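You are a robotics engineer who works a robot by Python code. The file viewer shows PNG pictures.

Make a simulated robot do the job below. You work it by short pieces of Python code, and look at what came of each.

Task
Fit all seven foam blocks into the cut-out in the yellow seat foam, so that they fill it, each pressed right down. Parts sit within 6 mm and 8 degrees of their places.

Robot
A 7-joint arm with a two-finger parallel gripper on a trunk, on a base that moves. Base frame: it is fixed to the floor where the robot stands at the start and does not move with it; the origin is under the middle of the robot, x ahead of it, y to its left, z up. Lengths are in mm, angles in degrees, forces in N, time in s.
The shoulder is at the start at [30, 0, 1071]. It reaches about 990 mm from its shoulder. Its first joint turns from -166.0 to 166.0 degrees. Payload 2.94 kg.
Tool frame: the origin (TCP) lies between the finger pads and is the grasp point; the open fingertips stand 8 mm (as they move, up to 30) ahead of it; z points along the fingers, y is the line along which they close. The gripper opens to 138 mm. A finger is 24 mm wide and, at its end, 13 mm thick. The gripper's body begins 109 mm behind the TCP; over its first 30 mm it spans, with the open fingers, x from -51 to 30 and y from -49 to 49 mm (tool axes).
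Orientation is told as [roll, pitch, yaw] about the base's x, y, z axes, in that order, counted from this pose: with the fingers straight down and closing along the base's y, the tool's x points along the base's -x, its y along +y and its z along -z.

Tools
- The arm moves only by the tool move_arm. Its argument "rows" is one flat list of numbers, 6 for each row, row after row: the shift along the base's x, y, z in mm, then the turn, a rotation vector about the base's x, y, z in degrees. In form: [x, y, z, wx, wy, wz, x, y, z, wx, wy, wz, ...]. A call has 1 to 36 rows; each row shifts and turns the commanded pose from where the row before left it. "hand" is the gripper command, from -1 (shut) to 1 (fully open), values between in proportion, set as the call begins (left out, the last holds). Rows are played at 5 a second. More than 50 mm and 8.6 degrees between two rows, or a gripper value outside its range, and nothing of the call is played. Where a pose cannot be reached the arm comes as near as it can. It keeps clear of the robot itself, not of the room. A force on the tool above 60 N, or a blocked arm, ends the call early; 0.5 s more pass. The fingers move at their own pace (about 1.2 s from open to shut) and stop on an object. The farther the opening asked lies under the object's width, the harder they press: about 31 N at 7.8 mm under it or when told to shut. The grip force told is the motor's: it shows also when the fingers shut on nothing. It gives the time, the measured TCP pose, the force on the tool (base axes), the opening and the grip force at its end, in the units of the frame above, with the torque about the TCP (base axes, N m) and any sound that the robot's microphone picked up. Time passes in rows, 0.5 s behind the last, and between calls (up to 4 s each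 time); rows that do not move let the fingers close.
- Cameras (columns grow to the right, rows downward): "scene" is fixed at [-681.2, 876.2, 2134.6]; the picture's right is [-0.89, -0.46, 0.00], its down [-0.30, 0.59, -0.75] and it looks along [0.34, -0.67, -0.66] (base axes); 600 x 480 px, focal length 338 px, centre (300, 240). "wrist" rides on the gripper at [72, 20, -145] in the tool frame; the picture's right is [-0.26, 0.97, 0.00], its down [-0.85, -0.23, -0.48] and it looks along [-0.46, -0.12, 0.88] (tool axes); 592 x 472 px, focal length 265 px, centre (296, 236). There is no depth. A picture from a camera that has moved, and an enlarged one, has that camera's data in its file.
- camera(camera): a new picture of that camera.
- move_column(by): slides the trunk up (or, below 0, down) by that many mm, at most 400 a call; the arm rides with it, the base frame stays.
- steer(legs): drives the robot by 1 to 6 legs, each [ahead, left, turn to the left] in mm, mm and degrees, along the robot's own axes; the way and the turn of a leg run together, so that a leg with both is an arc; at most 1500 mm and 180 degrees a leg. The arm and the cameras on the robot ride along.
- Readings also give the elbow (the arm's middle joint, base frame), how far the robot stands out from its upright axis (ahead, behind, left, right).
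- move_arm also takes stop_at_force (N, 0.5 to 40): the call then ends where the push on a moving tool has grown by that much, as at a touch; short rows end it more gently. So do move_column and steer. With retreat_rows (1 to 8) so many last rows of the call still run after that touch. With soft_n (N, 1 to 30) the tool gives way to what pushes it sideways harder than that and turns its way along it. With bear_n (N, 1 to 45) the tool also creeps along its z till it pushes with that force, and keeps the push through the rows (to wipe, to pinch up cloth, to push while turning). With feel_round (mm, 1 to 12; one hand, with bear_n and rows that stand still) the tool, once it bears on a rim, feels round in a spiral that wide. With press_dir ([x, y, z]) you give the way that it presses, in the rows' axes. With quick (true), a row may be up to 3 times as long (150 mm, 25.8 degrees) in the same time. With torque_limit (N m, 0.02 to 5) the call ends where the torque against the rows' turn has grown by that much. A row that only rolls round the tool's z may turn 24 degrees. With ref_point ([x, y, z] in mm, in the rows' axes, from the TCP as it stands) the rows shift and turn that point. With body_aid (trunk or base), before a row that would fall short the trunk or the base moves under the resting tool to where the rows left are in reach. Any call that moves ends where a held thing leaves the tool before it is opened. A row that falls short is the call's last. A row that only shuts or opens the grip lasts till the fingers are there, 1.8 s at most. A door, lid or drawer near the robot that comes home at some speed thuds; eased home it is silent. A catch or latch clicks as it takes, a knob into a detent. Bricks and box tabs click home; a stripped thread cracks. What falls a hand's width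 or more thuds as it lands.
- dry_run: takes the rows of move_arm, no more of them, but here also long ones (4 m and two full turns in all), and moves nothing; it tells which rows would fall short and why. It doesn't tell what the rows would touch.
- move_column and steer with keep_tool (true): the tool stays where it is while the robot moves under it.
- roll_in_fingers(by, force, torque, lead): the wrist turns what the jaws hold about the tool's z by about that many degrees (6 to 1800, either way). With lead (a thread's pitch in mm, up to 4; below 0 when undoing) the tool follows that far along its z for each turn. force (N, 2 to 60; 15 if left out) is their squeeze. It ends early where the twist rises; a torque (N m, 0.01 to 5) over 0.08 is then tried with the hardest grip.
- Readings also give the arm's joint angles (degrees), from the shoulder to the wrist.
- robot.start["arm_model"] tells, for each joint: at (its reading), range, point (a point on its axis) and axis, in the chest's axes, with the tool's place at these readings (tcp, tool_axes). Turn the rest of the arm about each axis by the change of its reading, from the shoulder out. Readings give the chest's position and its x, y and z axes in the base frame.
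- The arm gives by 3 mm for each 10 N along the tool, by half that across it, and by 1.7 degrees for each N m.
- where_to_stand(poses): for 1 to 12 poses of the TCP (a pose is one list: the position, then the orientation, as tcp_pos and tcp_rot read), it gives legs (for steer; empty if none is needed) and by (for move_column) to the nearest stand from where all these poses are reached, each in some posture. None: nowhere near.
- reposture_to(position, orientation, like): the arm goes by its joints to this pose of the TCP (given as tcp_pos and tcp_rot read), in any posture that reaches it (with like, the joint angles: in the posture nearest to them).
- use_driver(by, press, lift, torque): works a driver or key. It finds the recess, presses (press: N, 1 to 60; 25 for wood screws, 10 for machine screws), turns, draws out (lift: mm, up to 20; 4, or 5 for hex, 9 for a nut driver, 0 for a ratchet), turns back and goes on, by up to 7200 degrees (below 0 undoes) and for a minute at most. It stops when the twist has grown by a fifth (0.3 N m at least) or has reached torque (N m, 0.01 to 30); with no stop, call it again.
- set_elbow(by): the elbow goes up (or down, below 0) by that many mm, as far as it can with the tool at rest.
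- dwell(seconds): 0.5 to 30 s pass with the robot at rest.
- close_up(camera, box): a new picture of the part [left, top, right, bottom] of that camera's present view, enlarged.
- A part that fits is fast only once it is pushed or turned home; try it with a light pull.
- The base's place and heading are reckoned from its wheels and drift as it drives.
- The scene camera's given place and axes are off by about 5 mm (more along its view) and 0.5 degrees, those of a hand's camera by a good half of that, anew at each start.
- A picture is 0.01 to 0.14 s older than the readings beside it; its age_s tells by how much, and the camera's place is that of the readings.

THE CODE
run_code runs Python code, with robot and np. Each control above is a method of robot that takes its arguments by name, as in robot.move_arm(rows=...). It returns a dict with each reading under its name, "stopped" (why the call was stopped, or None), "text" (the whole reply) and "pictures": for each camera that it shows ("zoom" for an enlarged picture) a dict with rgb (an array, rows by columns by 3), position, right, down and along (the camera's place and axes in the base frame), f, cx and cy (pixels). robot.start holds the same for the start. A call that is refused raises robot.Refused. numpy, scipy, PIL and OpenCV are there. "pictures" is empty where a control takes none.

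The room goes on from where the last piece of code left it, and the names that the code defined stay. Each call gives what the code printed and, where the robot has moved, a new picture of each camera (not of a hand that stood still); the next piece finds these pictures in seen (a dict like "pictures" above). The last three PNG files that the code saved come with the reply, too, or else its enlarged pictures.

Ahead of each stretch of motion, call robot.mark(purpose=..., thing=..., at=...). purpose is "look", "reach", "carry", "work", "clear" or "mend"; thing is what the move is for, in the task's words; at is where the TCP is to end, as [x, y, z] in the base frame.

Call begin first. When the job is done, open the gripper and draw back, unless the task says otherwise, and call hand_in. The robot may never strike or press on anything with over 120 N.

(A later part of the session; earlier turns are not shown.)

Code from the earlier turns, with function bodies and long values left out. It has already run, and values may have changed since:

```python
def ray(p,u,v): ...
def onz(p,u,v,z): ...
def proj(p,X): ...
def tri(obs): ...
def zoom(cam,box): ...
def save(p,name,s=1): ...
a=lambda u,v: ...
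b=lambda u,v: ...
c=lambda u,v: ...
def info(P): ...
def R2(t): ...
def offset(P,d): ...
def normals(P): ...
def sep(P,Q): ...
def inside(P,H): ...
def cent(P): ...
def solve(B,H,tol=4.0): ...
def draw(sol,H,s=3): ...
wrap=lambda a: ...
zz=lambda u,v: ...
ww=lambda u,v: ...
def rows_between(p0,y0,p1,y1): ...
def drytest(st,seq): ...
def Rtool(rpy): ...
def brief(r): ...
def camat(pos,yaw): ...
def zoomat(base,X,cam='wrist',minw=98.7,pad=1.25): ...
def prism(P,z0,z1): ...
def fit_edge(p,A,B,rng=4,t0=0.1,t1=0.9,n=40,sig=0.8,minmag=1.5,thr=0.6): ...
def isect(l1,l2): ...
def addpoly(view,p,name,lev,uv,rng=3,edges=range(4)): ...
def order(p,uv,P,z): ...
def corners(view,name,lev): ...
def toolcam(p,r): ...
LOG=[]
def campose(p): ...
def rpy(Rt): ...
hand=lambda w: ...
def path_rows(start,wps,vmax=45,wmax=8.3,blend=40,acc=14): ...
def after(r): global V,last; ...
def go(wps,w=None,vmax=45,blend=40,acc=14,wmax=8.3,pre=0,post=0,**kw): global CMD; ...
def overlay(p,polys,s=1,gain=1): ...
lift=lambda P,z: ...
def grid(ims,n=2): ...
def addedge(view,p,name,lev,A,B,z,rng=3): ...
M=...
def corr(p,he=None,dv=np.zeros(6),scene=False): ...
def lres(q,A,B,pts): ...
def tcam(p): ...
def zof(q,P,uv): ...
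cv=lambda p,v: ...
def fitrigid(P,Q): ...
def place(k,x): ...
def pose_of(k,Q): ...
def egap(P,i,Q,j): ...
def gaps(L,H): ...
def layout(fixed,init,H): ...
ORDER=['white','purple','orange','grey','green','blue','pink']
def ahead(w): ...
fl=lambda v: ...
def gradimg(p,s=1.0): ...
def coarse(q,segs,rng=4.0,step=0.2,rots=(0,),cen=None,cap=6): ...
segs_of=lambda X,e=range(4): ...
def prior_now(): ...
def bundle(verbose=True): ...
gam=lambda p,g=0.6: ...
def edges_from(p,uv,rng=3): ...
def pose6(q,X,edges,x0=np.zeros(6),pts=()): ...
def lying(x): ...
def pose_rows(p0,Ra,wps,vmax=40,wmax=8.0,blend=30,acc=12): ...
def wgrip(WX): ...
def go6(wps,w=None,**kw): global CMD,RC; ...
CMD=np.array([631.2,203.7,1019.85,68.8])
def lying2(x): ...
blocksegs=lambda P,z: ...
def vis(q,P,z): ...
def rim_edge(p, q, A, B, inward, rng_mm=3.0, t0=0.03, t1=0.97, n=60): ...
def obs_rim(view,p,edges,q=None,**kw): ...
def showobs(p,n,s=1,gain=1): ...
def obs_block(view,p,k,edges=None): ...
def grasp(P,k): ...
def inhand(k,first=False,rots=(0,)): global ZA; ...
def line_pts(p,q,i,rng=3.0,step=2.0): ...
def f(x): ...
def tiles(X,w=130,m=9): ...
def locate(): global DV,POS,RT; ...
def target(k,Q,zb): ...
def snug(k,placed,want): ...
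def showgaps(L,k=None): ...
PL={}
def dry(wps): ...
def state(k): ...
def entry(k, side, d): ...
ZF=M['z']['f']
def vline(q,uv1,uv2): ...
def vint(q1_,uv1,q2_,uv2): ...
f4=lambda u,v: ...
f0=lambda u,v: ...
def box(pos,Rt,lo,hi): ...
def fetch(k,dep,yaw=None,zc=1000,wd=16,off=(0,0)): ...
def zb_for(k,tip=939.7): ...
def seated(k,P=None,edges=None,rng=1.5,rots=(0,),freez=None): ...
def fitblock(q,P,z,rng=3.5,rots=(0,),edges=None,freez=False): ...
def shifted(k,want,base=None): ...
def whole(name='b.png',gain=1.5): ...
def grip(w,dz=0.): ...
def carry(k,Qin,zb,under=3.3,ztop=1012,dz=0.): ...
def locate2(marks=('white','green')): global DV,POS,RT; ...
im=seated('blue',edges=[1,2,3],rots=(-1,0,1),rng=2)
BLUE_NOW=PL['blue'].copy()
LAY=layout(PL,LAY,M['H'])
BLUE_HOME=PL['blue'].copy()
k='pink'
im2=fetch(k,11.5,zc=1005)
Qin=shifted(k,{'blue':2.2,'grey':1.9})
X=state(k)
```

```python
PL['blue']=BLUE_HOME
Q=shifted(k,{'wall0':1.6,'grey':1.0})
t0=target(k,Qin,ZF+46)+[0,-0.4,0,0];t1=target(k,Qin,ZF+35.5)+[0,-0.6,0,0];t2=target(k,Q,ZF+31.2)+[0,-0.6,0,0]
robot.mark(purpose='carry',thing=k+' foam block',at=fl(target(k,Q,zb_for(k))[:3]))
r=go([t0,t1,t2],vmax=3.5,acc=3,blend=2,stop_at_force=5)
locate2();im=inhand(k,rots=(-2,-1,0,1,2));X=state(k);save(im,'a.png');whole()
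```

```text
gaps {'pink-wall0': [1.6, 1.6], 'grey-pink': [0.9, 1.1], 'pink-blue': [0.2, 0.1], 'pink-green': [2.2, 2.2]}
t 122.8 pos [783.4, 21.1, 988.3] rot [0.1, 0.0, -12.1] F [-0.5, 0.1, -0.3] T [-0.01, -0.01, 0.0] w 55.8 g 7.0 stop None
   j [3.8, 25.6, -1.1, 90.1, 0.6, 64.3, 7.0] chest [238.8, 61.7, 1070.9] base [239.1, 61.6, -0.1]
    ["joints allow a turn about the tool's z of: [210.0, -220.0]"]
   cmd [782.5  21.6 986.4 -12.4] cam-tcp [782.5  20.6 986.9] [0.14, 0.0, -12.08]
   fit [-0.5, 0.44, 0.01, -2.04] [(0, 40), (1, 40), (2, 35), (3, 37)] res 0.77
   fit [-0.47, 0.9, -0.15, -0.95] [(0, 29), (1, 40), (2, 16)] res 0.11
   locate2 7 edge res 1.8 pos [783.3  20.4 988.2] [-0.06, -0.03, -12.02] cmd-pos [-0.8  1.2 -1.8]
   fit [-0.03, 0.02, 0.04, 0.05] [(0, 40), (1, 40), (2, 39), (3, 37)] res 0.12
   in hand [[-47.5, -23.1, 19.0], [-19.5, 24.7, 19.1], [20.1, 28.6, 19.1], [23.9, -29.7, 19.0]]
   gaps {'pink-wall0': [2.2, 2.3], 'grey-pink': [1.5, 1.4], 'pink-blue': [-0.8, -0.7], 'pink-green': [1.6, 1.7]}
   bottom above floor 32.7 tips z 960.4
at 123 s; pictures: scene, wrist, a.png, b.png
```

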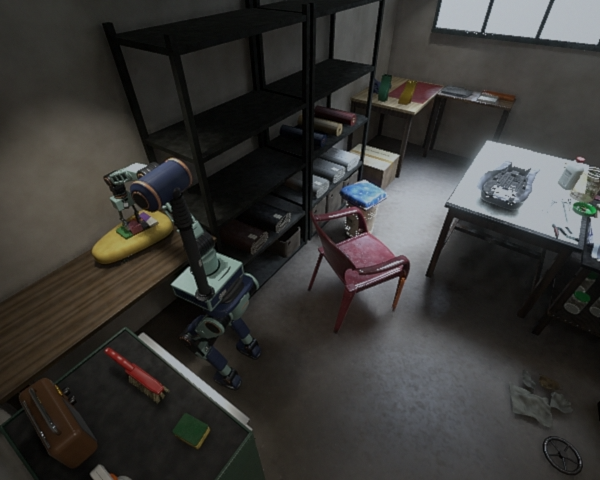

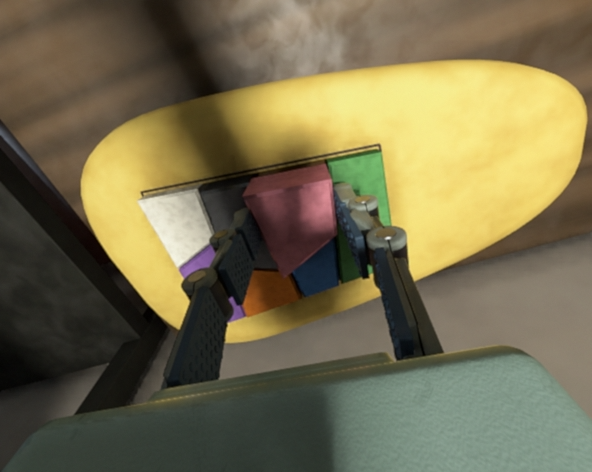

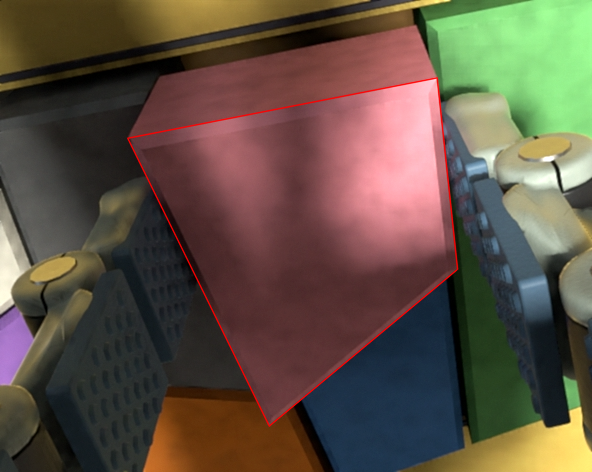

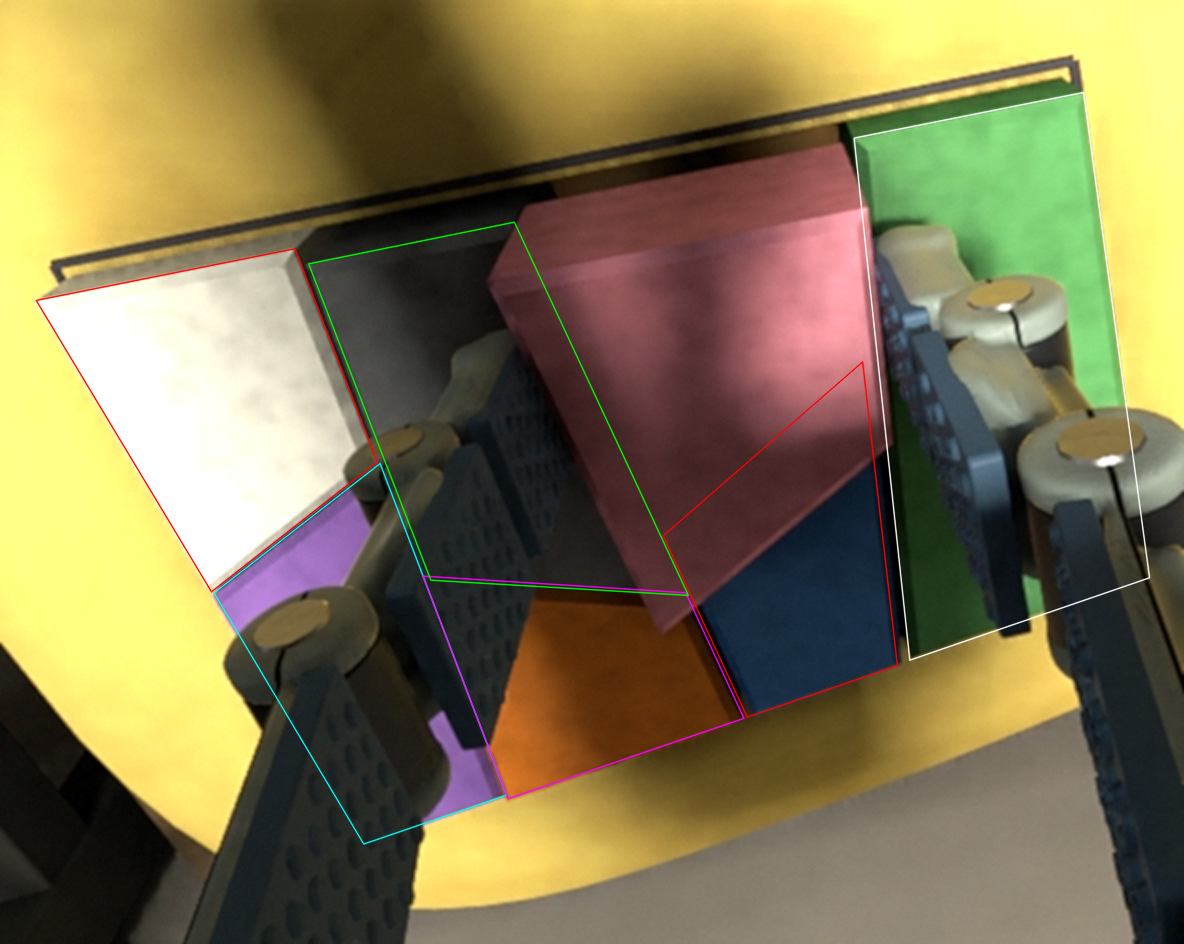

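```python
Q=shifted(k,{'wall0':1.1,'grey':1.4});t=target(k,Q,zb_for(k,939.6))
robot.mark(purpose='carry',thing=k+' foam block',at=fl(t[:3]))
r=go([t],vmax=5,acc=4,stop_at_force=6)
locate2();im=inhand(k,rots=(-1,0,1));X=state(k)
if not r['stopped']:
    robot.mark(purpose='clear',thing=k+' foam block',at=fl([*CMD[:2],978]))
    r=grip(61)
    locate2();im2=seated(k,X[:,:2],rng=3,rots=(-2,-1,0,1,2));showgaps(PL,k);save(grid([im,im2]),'a.png');whole()
```

```text
gaps {'pink-wall0': [1.1, 1.1], 'grey-pink': [1.3, 1.5], 'pink-blue': [0.4, 0.3], 'pink-green': [1.9, 1.8]}
t 124.5 pos [783.3, 19.3, 968.1] rot [0.1, -0.2, -12.6] F [-0.4, 0.1, 2.5] T [-0.01, 0.05, 0.02] w 55.8 g 7.5 stop None
   j [3.7, 26.7, -1.2, 92.0, 0.6, 61.3, 7.4] chest [238.5, 61.8, 1071.0] base [239.1, 61.6, -0.1]
    ["joints allow a turn about the tool's z of: [210.0, -220.0]"]
   cmd [781.3  21.7 965.6 -12.6] cam-tcp [781.6  18.8 967.4] [0.03, -0.05, -12.58]
   fit [-0.46, -0.03, -0.12, -0.38] [(0, 40), (1, 40), (3, 40)] res 0.06
   fit [-0.4, -1.45, -0.38, -1.15] [(0, 24), (1, 40), (2, 33)] res 0.6
   locate2 6 edge res 3.7 pos [782.1  21.  969.2] [0.08, -0.13, -12.48] cmd-pos [-0.8  0.7 -3.6]
   fit [-0.04, 0.01, -0.0, 0.09] [(0, 40), (1, 40), (2, 40), (3, 35)] res 0.21
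   in hand [[-47.5, -23.1, 19.0], [-19.5, 24.7, 19.0], [20.2, 28.6, 18.9], [23.9, -29.7, 18.9]]
   gaps {'pink-wall0': [1.1, 0.8], 'grey-pink': [1.7, 2.2], 'pink-blue': [0.5, 0.1], 'pink-green': [1.4, 1.2]}
   bottom above floor 13.8 tips z 941.4
t 125.1 pos [783.2, 19.1, 967.7] rot [0.1, -0.1, -12.6] F [-0.3, 0.2, 2.6] T [-0.01, 0.04, 0.02] w 61.1 g 0.0 stop None
   j [3.7, 26.7, -1.2, 92.0, 0.6, 61.3, 7.4] chest [238.6, 61.7, 1070.9] base [239.1, 61.6, -0.1]
    ['mean force: [-0.19, -0.11, 2.37]', "joints allow a turn about the tool's z of: [210.0, -220.0]"]
   cmd [781.3  21.7 965.6 -12.6] cam-tcp [781.5  18.7 967. ] [0.02, 0.01, -12.58]
   fit [-0.47, 0.01, -0.11, -0.24] [(0, 33), (1, 40), (3, 40)] res 0.16
   fit [-0.49, -0.15, 0.09, 0.55] [(0, 25), (1, 40), (2, 33)] res 0.27
   locate2 6 edge res 1.7 pos [782.3  19.9 966.9] [0.03, -0.04, -12.48] cmd-pos [-1.   1.8 -1.3]
   fit [0.76, 0.8, -0.51, -0.61] [(0, 40), (1, 40), (2, 40), (3, 40)] res 0.23
   pink above floor -0.6
   gaps {'pink-wall0': [1.8, 1.0], 'grey-pink': [2.2, 3.3], 'pink-blue': [-0.1, -1.0], 'pink-green': [0.5, -0.0]}
at 125 s; pictures: scene, wrist, a.png, b.png
```

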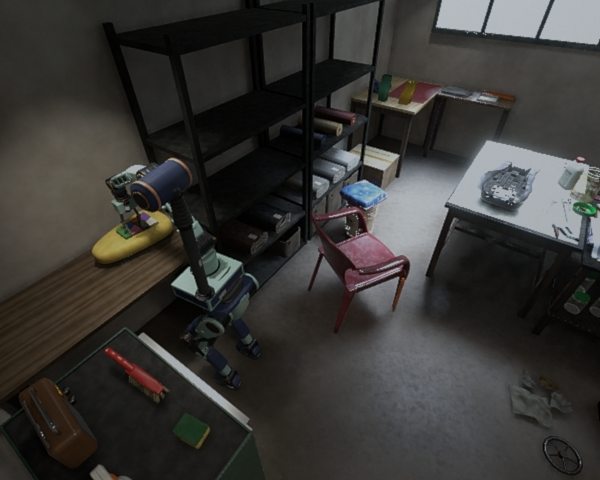

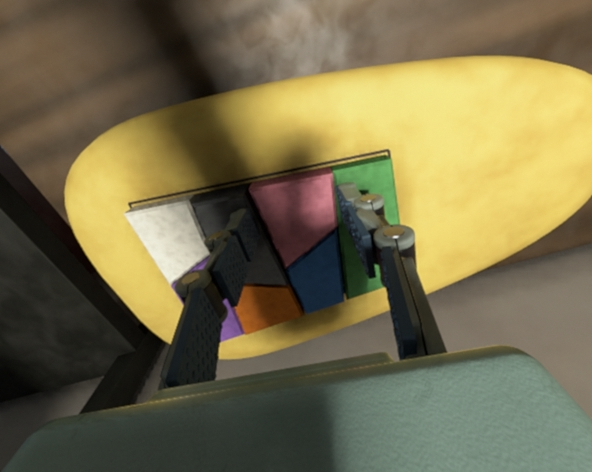

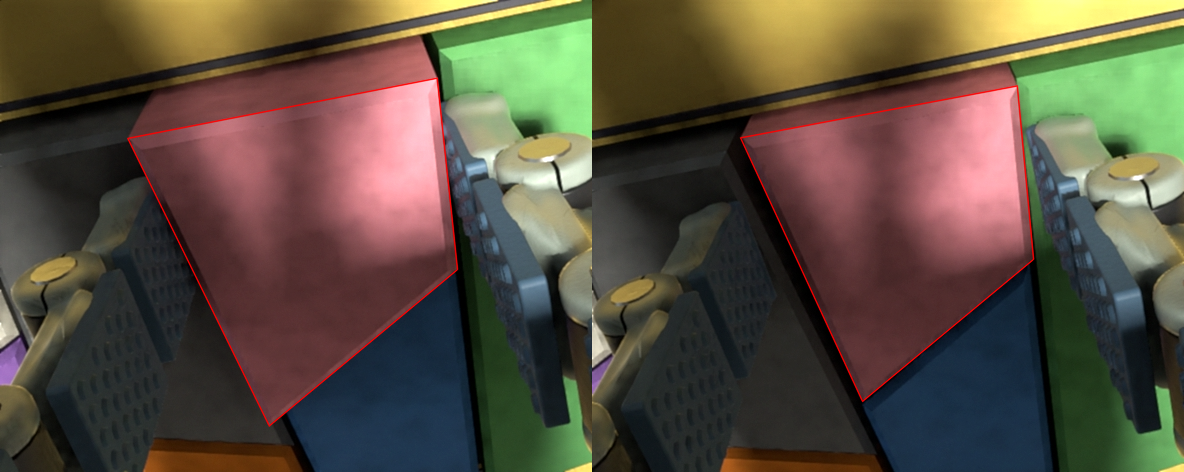

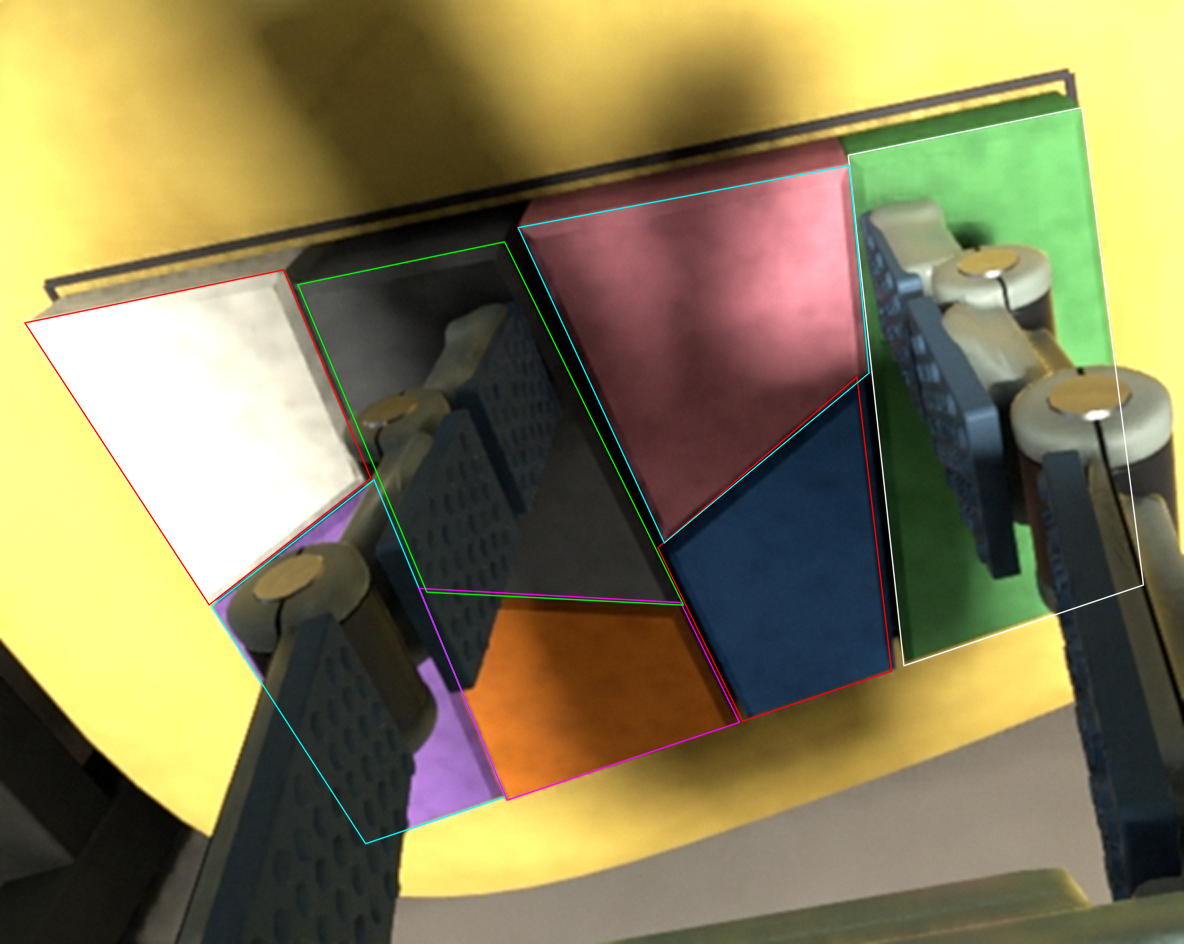

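```python
res={}
for i,kk in enumerate(['pink','green','blue','orange','purple','white']):
    c_=cent(PL[kk]);y=CMD[3]
    robot.mark(purpose='work',thing=kk+' foam block',at=fl([*c_,967]))
    if i==0:
        rows=path_rows(CMD,[[*c_,979,y]],vmax=9,acc=12)+path_rows([*c_,979,y],[[*c_,962,y]],vmax=4,acc=3)
    else:
        rows=path_rows(CMD,[[*CMD[:2],981,y],[*c_,981,y],[*c_,971,y]],vmax=16,acc=12,blend=6)+path_rows([*c_,971,y],[[*c_,962,y]],vmax=3.5,acc=6)
    r=robot.move_arm(rows=rows,hand=hand(12.5));CMD=np.array([*c_,962,y]);after(r)
    res[kk]=(round(float(r['tcp_pos'][2]+LOG[-1][3][2])/2,1),r['ft_force'][2])
    if r['stopped'] or r['ft_force'][2]>30: break
print(res)
```

```text
t 127.1 pos [789.2, 15.9, 966.1] rot [0.1, -0.1, -12.6] F [-1.4, 0.2, 7.1] T [-0.01, 0.03, 0.05] w 13.0 g 0.1 stop None
   j [4.0, 27.9, -1.3, 90.3, 0.7, 61.8, 7.0] chest [238.3, 61.7, 1071.1] base [239.1, 61.6, -0.1]
    ["joints allow a turn about the tool's z of: [210.0, -220.0]"]
   cmd [787.7  18.1 962.  -12.6] cam-tcp [787.8  15.  966.2] [0.08, -0.06, -12.56]
t 129.3 pos [829.8, 57.4, 967.5] rot [0.1, -0.2, -12.6] F [1.7, 0.6, 7.0] T [0.02, 0.03, -0.06] w 13.0 g 0.1 stop None
   j [0.0, 33.7, -0.5, 80.7, 0.4, 65.5, 11.8] chest [238.2, 61.7, 1071.1] base [239.1, 61.6, -0.1]
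    ["joints allow a turn about the tool's z of: [190.0, -220.0]"]
   cmd [828.6  58.9 962.  -12.6] cam-tcp [829.8  57.6 966.8] [0.09, -0.2, -12.67]
t 131.5 pos [845.9, 4.7, 967.0] rot [0.1, -0.2, -12.6] F [-1.2, -0.1, 7.9] T [0.02, 0.06, 0.0] w 13.0 g 0.1 stop None
   j [4.7, 36.9, -1.2, 75.3, 0.8, 67.8, 6.4] chest [238.6, 61.8, 1071.1] base [239.1, 61.6, -0.1]
    ["joints allow a turn about the tool's z of: [190.0, -210.0]"]
   cmd [844.8   7.3 962.  -12.6] cam-tcp [845.8   4.6 966.8] [0.07, -0.04, -12.57]
t 133.7 pos [850.4, -49.4, 965.5] rot [0.1, -0.2, -12.6] F [-0.8, 0.5, 7.7] T [0.02, 0.05, 0.0] w 13.0 g 0.1 stop None
   j [9.6, 39.0, -1.8, 71.6, 1.2, 69.4, 0.9] chest [238.6, 61.8, 1071.1] base [239.1, 61.6, -0.1]
    ["joints allow a turn about the tool's z of: [190.0, -200.0]"]
   cmd [849.5 -47.7 962.  -12.6] cam-tcp [849.5 -49.3 965.7] [0.13, -0.08, -12.55]
t 135.7 pos [829.5, -91.0, 965.9] rot [0.0, -0.2, -12.6] F [0.9, -1.1, 6.5] T [0.0, 0.04, -0.03] w 13.0 g 0.1 stop None
   j [13.6, 37.1, -2.4, 74.9, 1.5, 67.9, -3.6] chest [238.8, 61.7, 1071.1] base [239.1, 61.6, -0.1]
    ["joints allow a turn about the tool's z of: [200.0, -200.0]"]
   cmd [828.8 -89.7 962.  -12.6] cam-tcp [830.4 -91.2 968. ] [-0.02, -0.14, -12.69]
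t 138.1 pos [762.2, -76.7, 966.6] rot [0.1, -0.3, -12.6] F [0.2, 0.9, 9.1] T [0.05, 0.06, -0.01] w 13.0 g 0.1 stop None
   j [13.7, 26.3, -2.6, 92.9, 1.3, 60.7, -4.2] chest [238.8, 61.9, 1071.1] base [239.1, 61.6, -0.1]
    ["joints allow a turn about the tool's z of: [220.0, -210.0]"]
   cmd [760.3 -75.7 962.  -12.6] cam-tcp [762.  -76.4 965.3] [0.04, -0.1, -12.56]
{'pink': (966.2, 7.1), 'green': (967.2, 7.0), 'blue': (966.9, 7.9), 'orange': (965.6, 7.7), 'purple': (966.9, 6.5), 'white': (966.0, 9.1)}
at 138 s; pictures: scene, wrist
```

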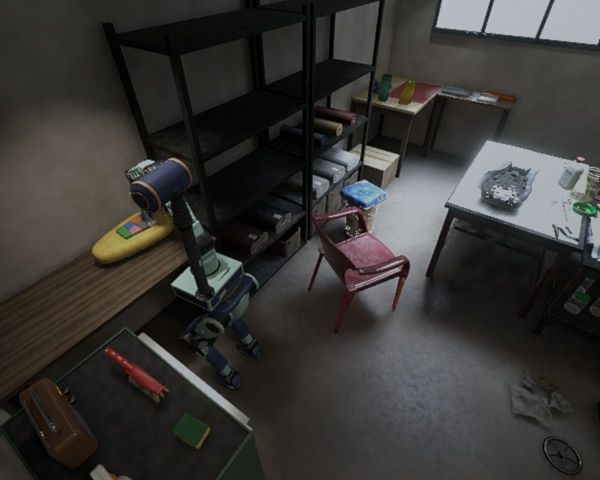

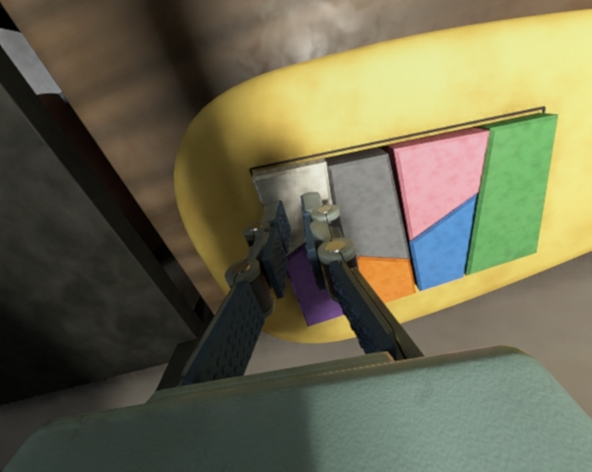

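```python
robot.mark(purpose='clear',thing='yellow seat foam',at=[690,0,1120])
r=go([[*CMD[:2],1030,CMD[3]],[690,0,1120,CMD[3]]],w=138,vmax=35,acc=20,blend=30)
locate2();NOM=layout({},LAY,M['H']);ims=[]
for kk in ORDER:
    ims.append(seated(kk,rng=1.5,rots=(-1,0,1),freez=False))
    d=pose_of(kk,PL[kk])-pose_of(kk,NOM[kk]);print(kk,'off',np.linalg.norm(d[:2]).round(1),'mm',wrap(d[2]).round(1),'deg')
whole('a.png',gain=1.0)
q=zoom('scene',[85,195,185,275]);save(overlay(cv(q,'s'),[lift(offset(M['H'],2.5),M['z']['r'])],s=2,gain=1.3),'b.png')
```

```text
t 140.2 pos [691.4, -0.8, 1123.0] rot [0.1, -0.2, -12.7] F [-0.2, -0.6, 0.3] T [0.02, 0.02, 0.06] w 137.8 g 0.0 stop None
   j [7.9, 6.7, -0.5, 93.7, 0.1, 79.5, 4.1] chest [238.2, 61.3, 1071.4] base [239.1, 61.6, -0.1]
    ["joints allow a turn about the tool's z of: [170.0, -180.0]"]
   cmd [ 690.     0.  1120.   -12.6] cam-tcp [ 689.8   -1.  1122.1] [-0.01, -0.1, -12.66]
   fit [-0.56, 0.19, -0.09, -0.88] [(0, 40), (1, 36), (2, 40), (3, 40)] res 0.13
   fit [-0.0, 0.07, -0.07, -1.6] [(0, 40), (1, 40), (2, 34), (3, 40)] res 0.76
   locate2 8 edge res 1.3 pos [ 690.6   -0.8 1122.7] [0.04, -0.21, -12.58] cmd-pos [-0.6  0.8 -2.7]
   fit [0.0, -0.02, -0.01, 0.0] [(0, 40), (1, 39), (2, 40), (3, 40)] res 0.11
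   white above floor 0.0
white off 0.9 mm 0.2 deg
   fit [-0.26, -0.32, 0.26, 0.0] [(0, 40), (1, 40), (2, 40), (3, 40)] res 1.17
   purple above floor 0.0
purple off 1.0 mm 0.3 deg
   fit [0.52, -0.7, 0.13, -0.0] [(0, 35), (1, 32), (2, 40), (3, 40)] res 0.37
   orange above floor -0.0
orange off 2.0 mm 0.1 deg
   fit [-0.22, -0.62, -0.01, 0.0] [(0, 37), (1, 40), (2, 28), (3, 40)] res 1.51
   grey above floor 0.0
grey off 2.5 mm 0.2 deg
   fit [-0.04, 0.03, 0.06, -0.0] [(0, 40), (1, 40), (2, 35), (3, 40)] res 0.72
   green above floor -0.0
green off 0.9 mm 0.2 deg
   fit [0.1, 1.32, -0.08, 0.0] [(0, 40), (1, 40), (2, 38), (3, 40)] res 1.85
   blue above floor 0.0
blue off 1.0 mm 0.2 deg
   fit [-0.2, 0.1, -0.04, -0.0] [(0, 40), (1, 40), (2, 40), (3, 40)] res 0.43
   pink above floor -0.0
pink off 1.7 mm -0.7 deg
at 140 s; pictures: scene, wrist, a.png, b.png
```

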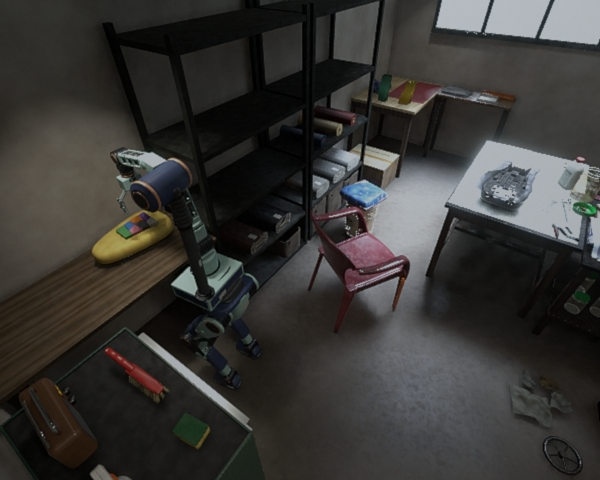

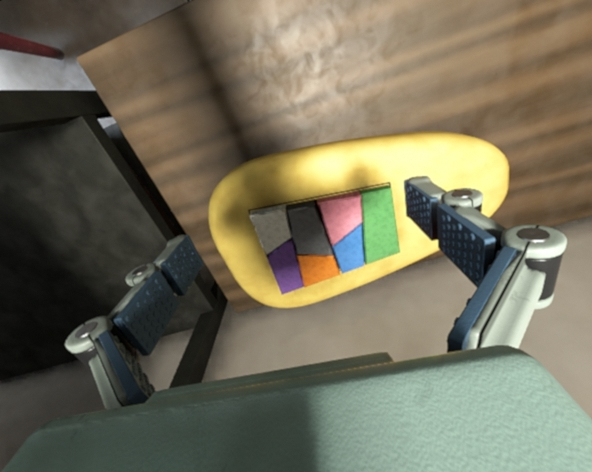

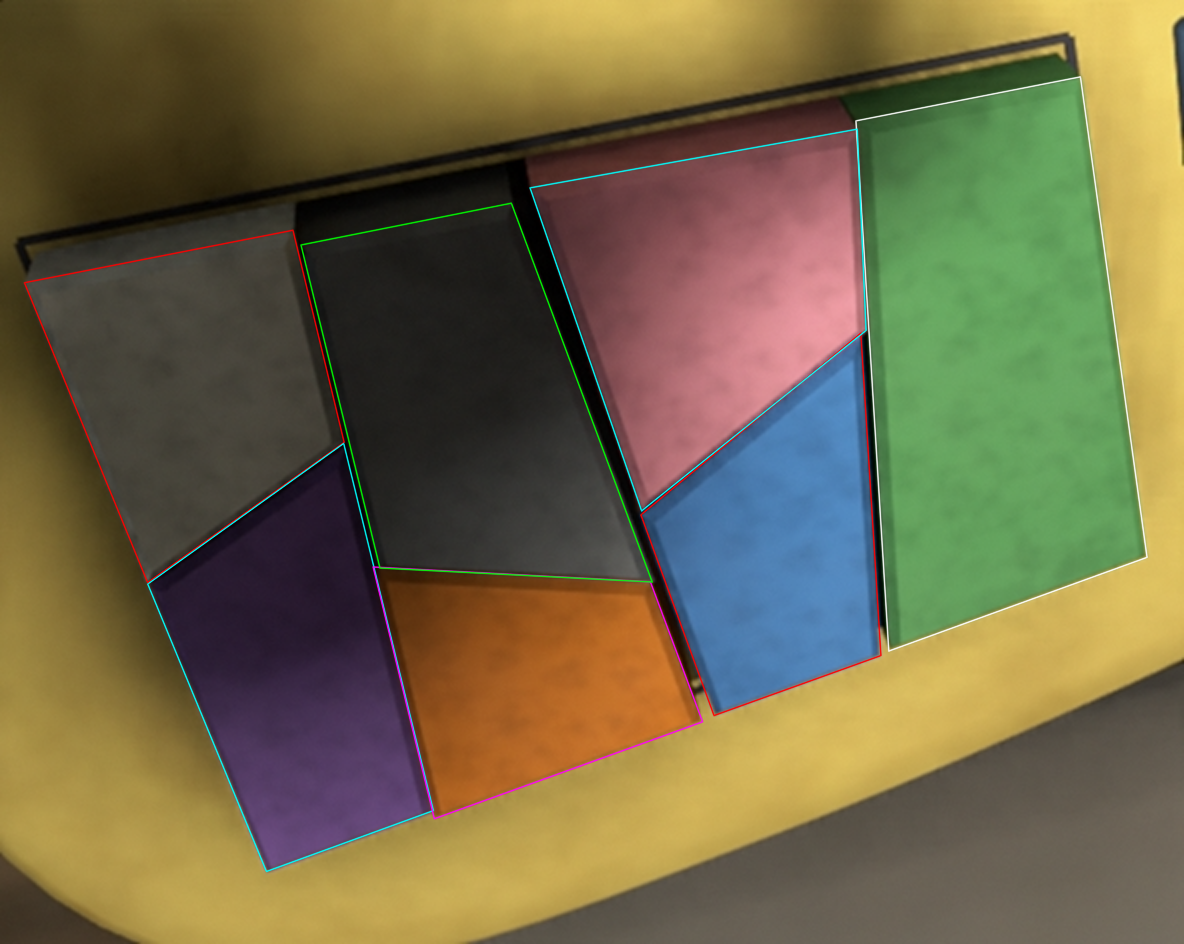

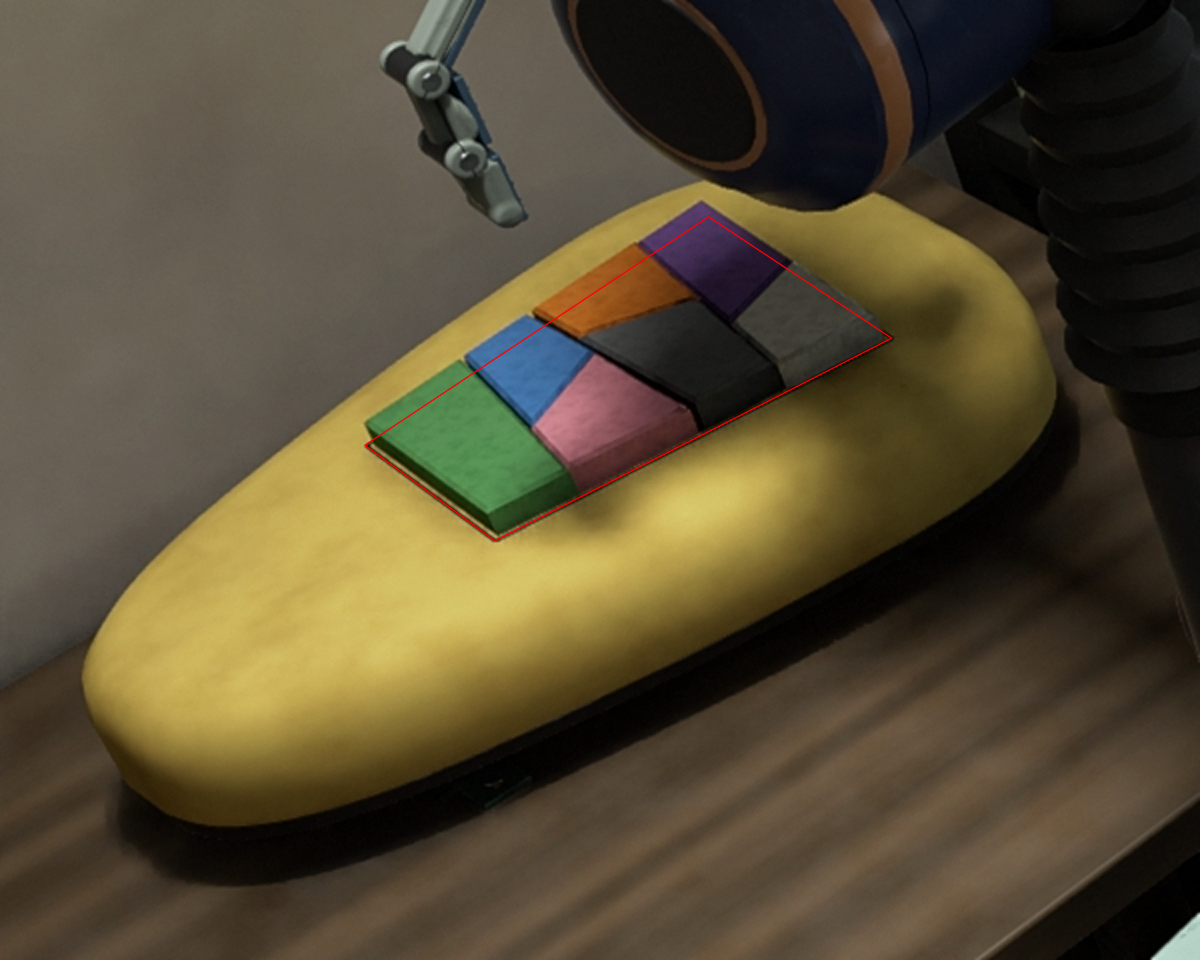

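Request:
hand_in()

```text
Handed in.
```

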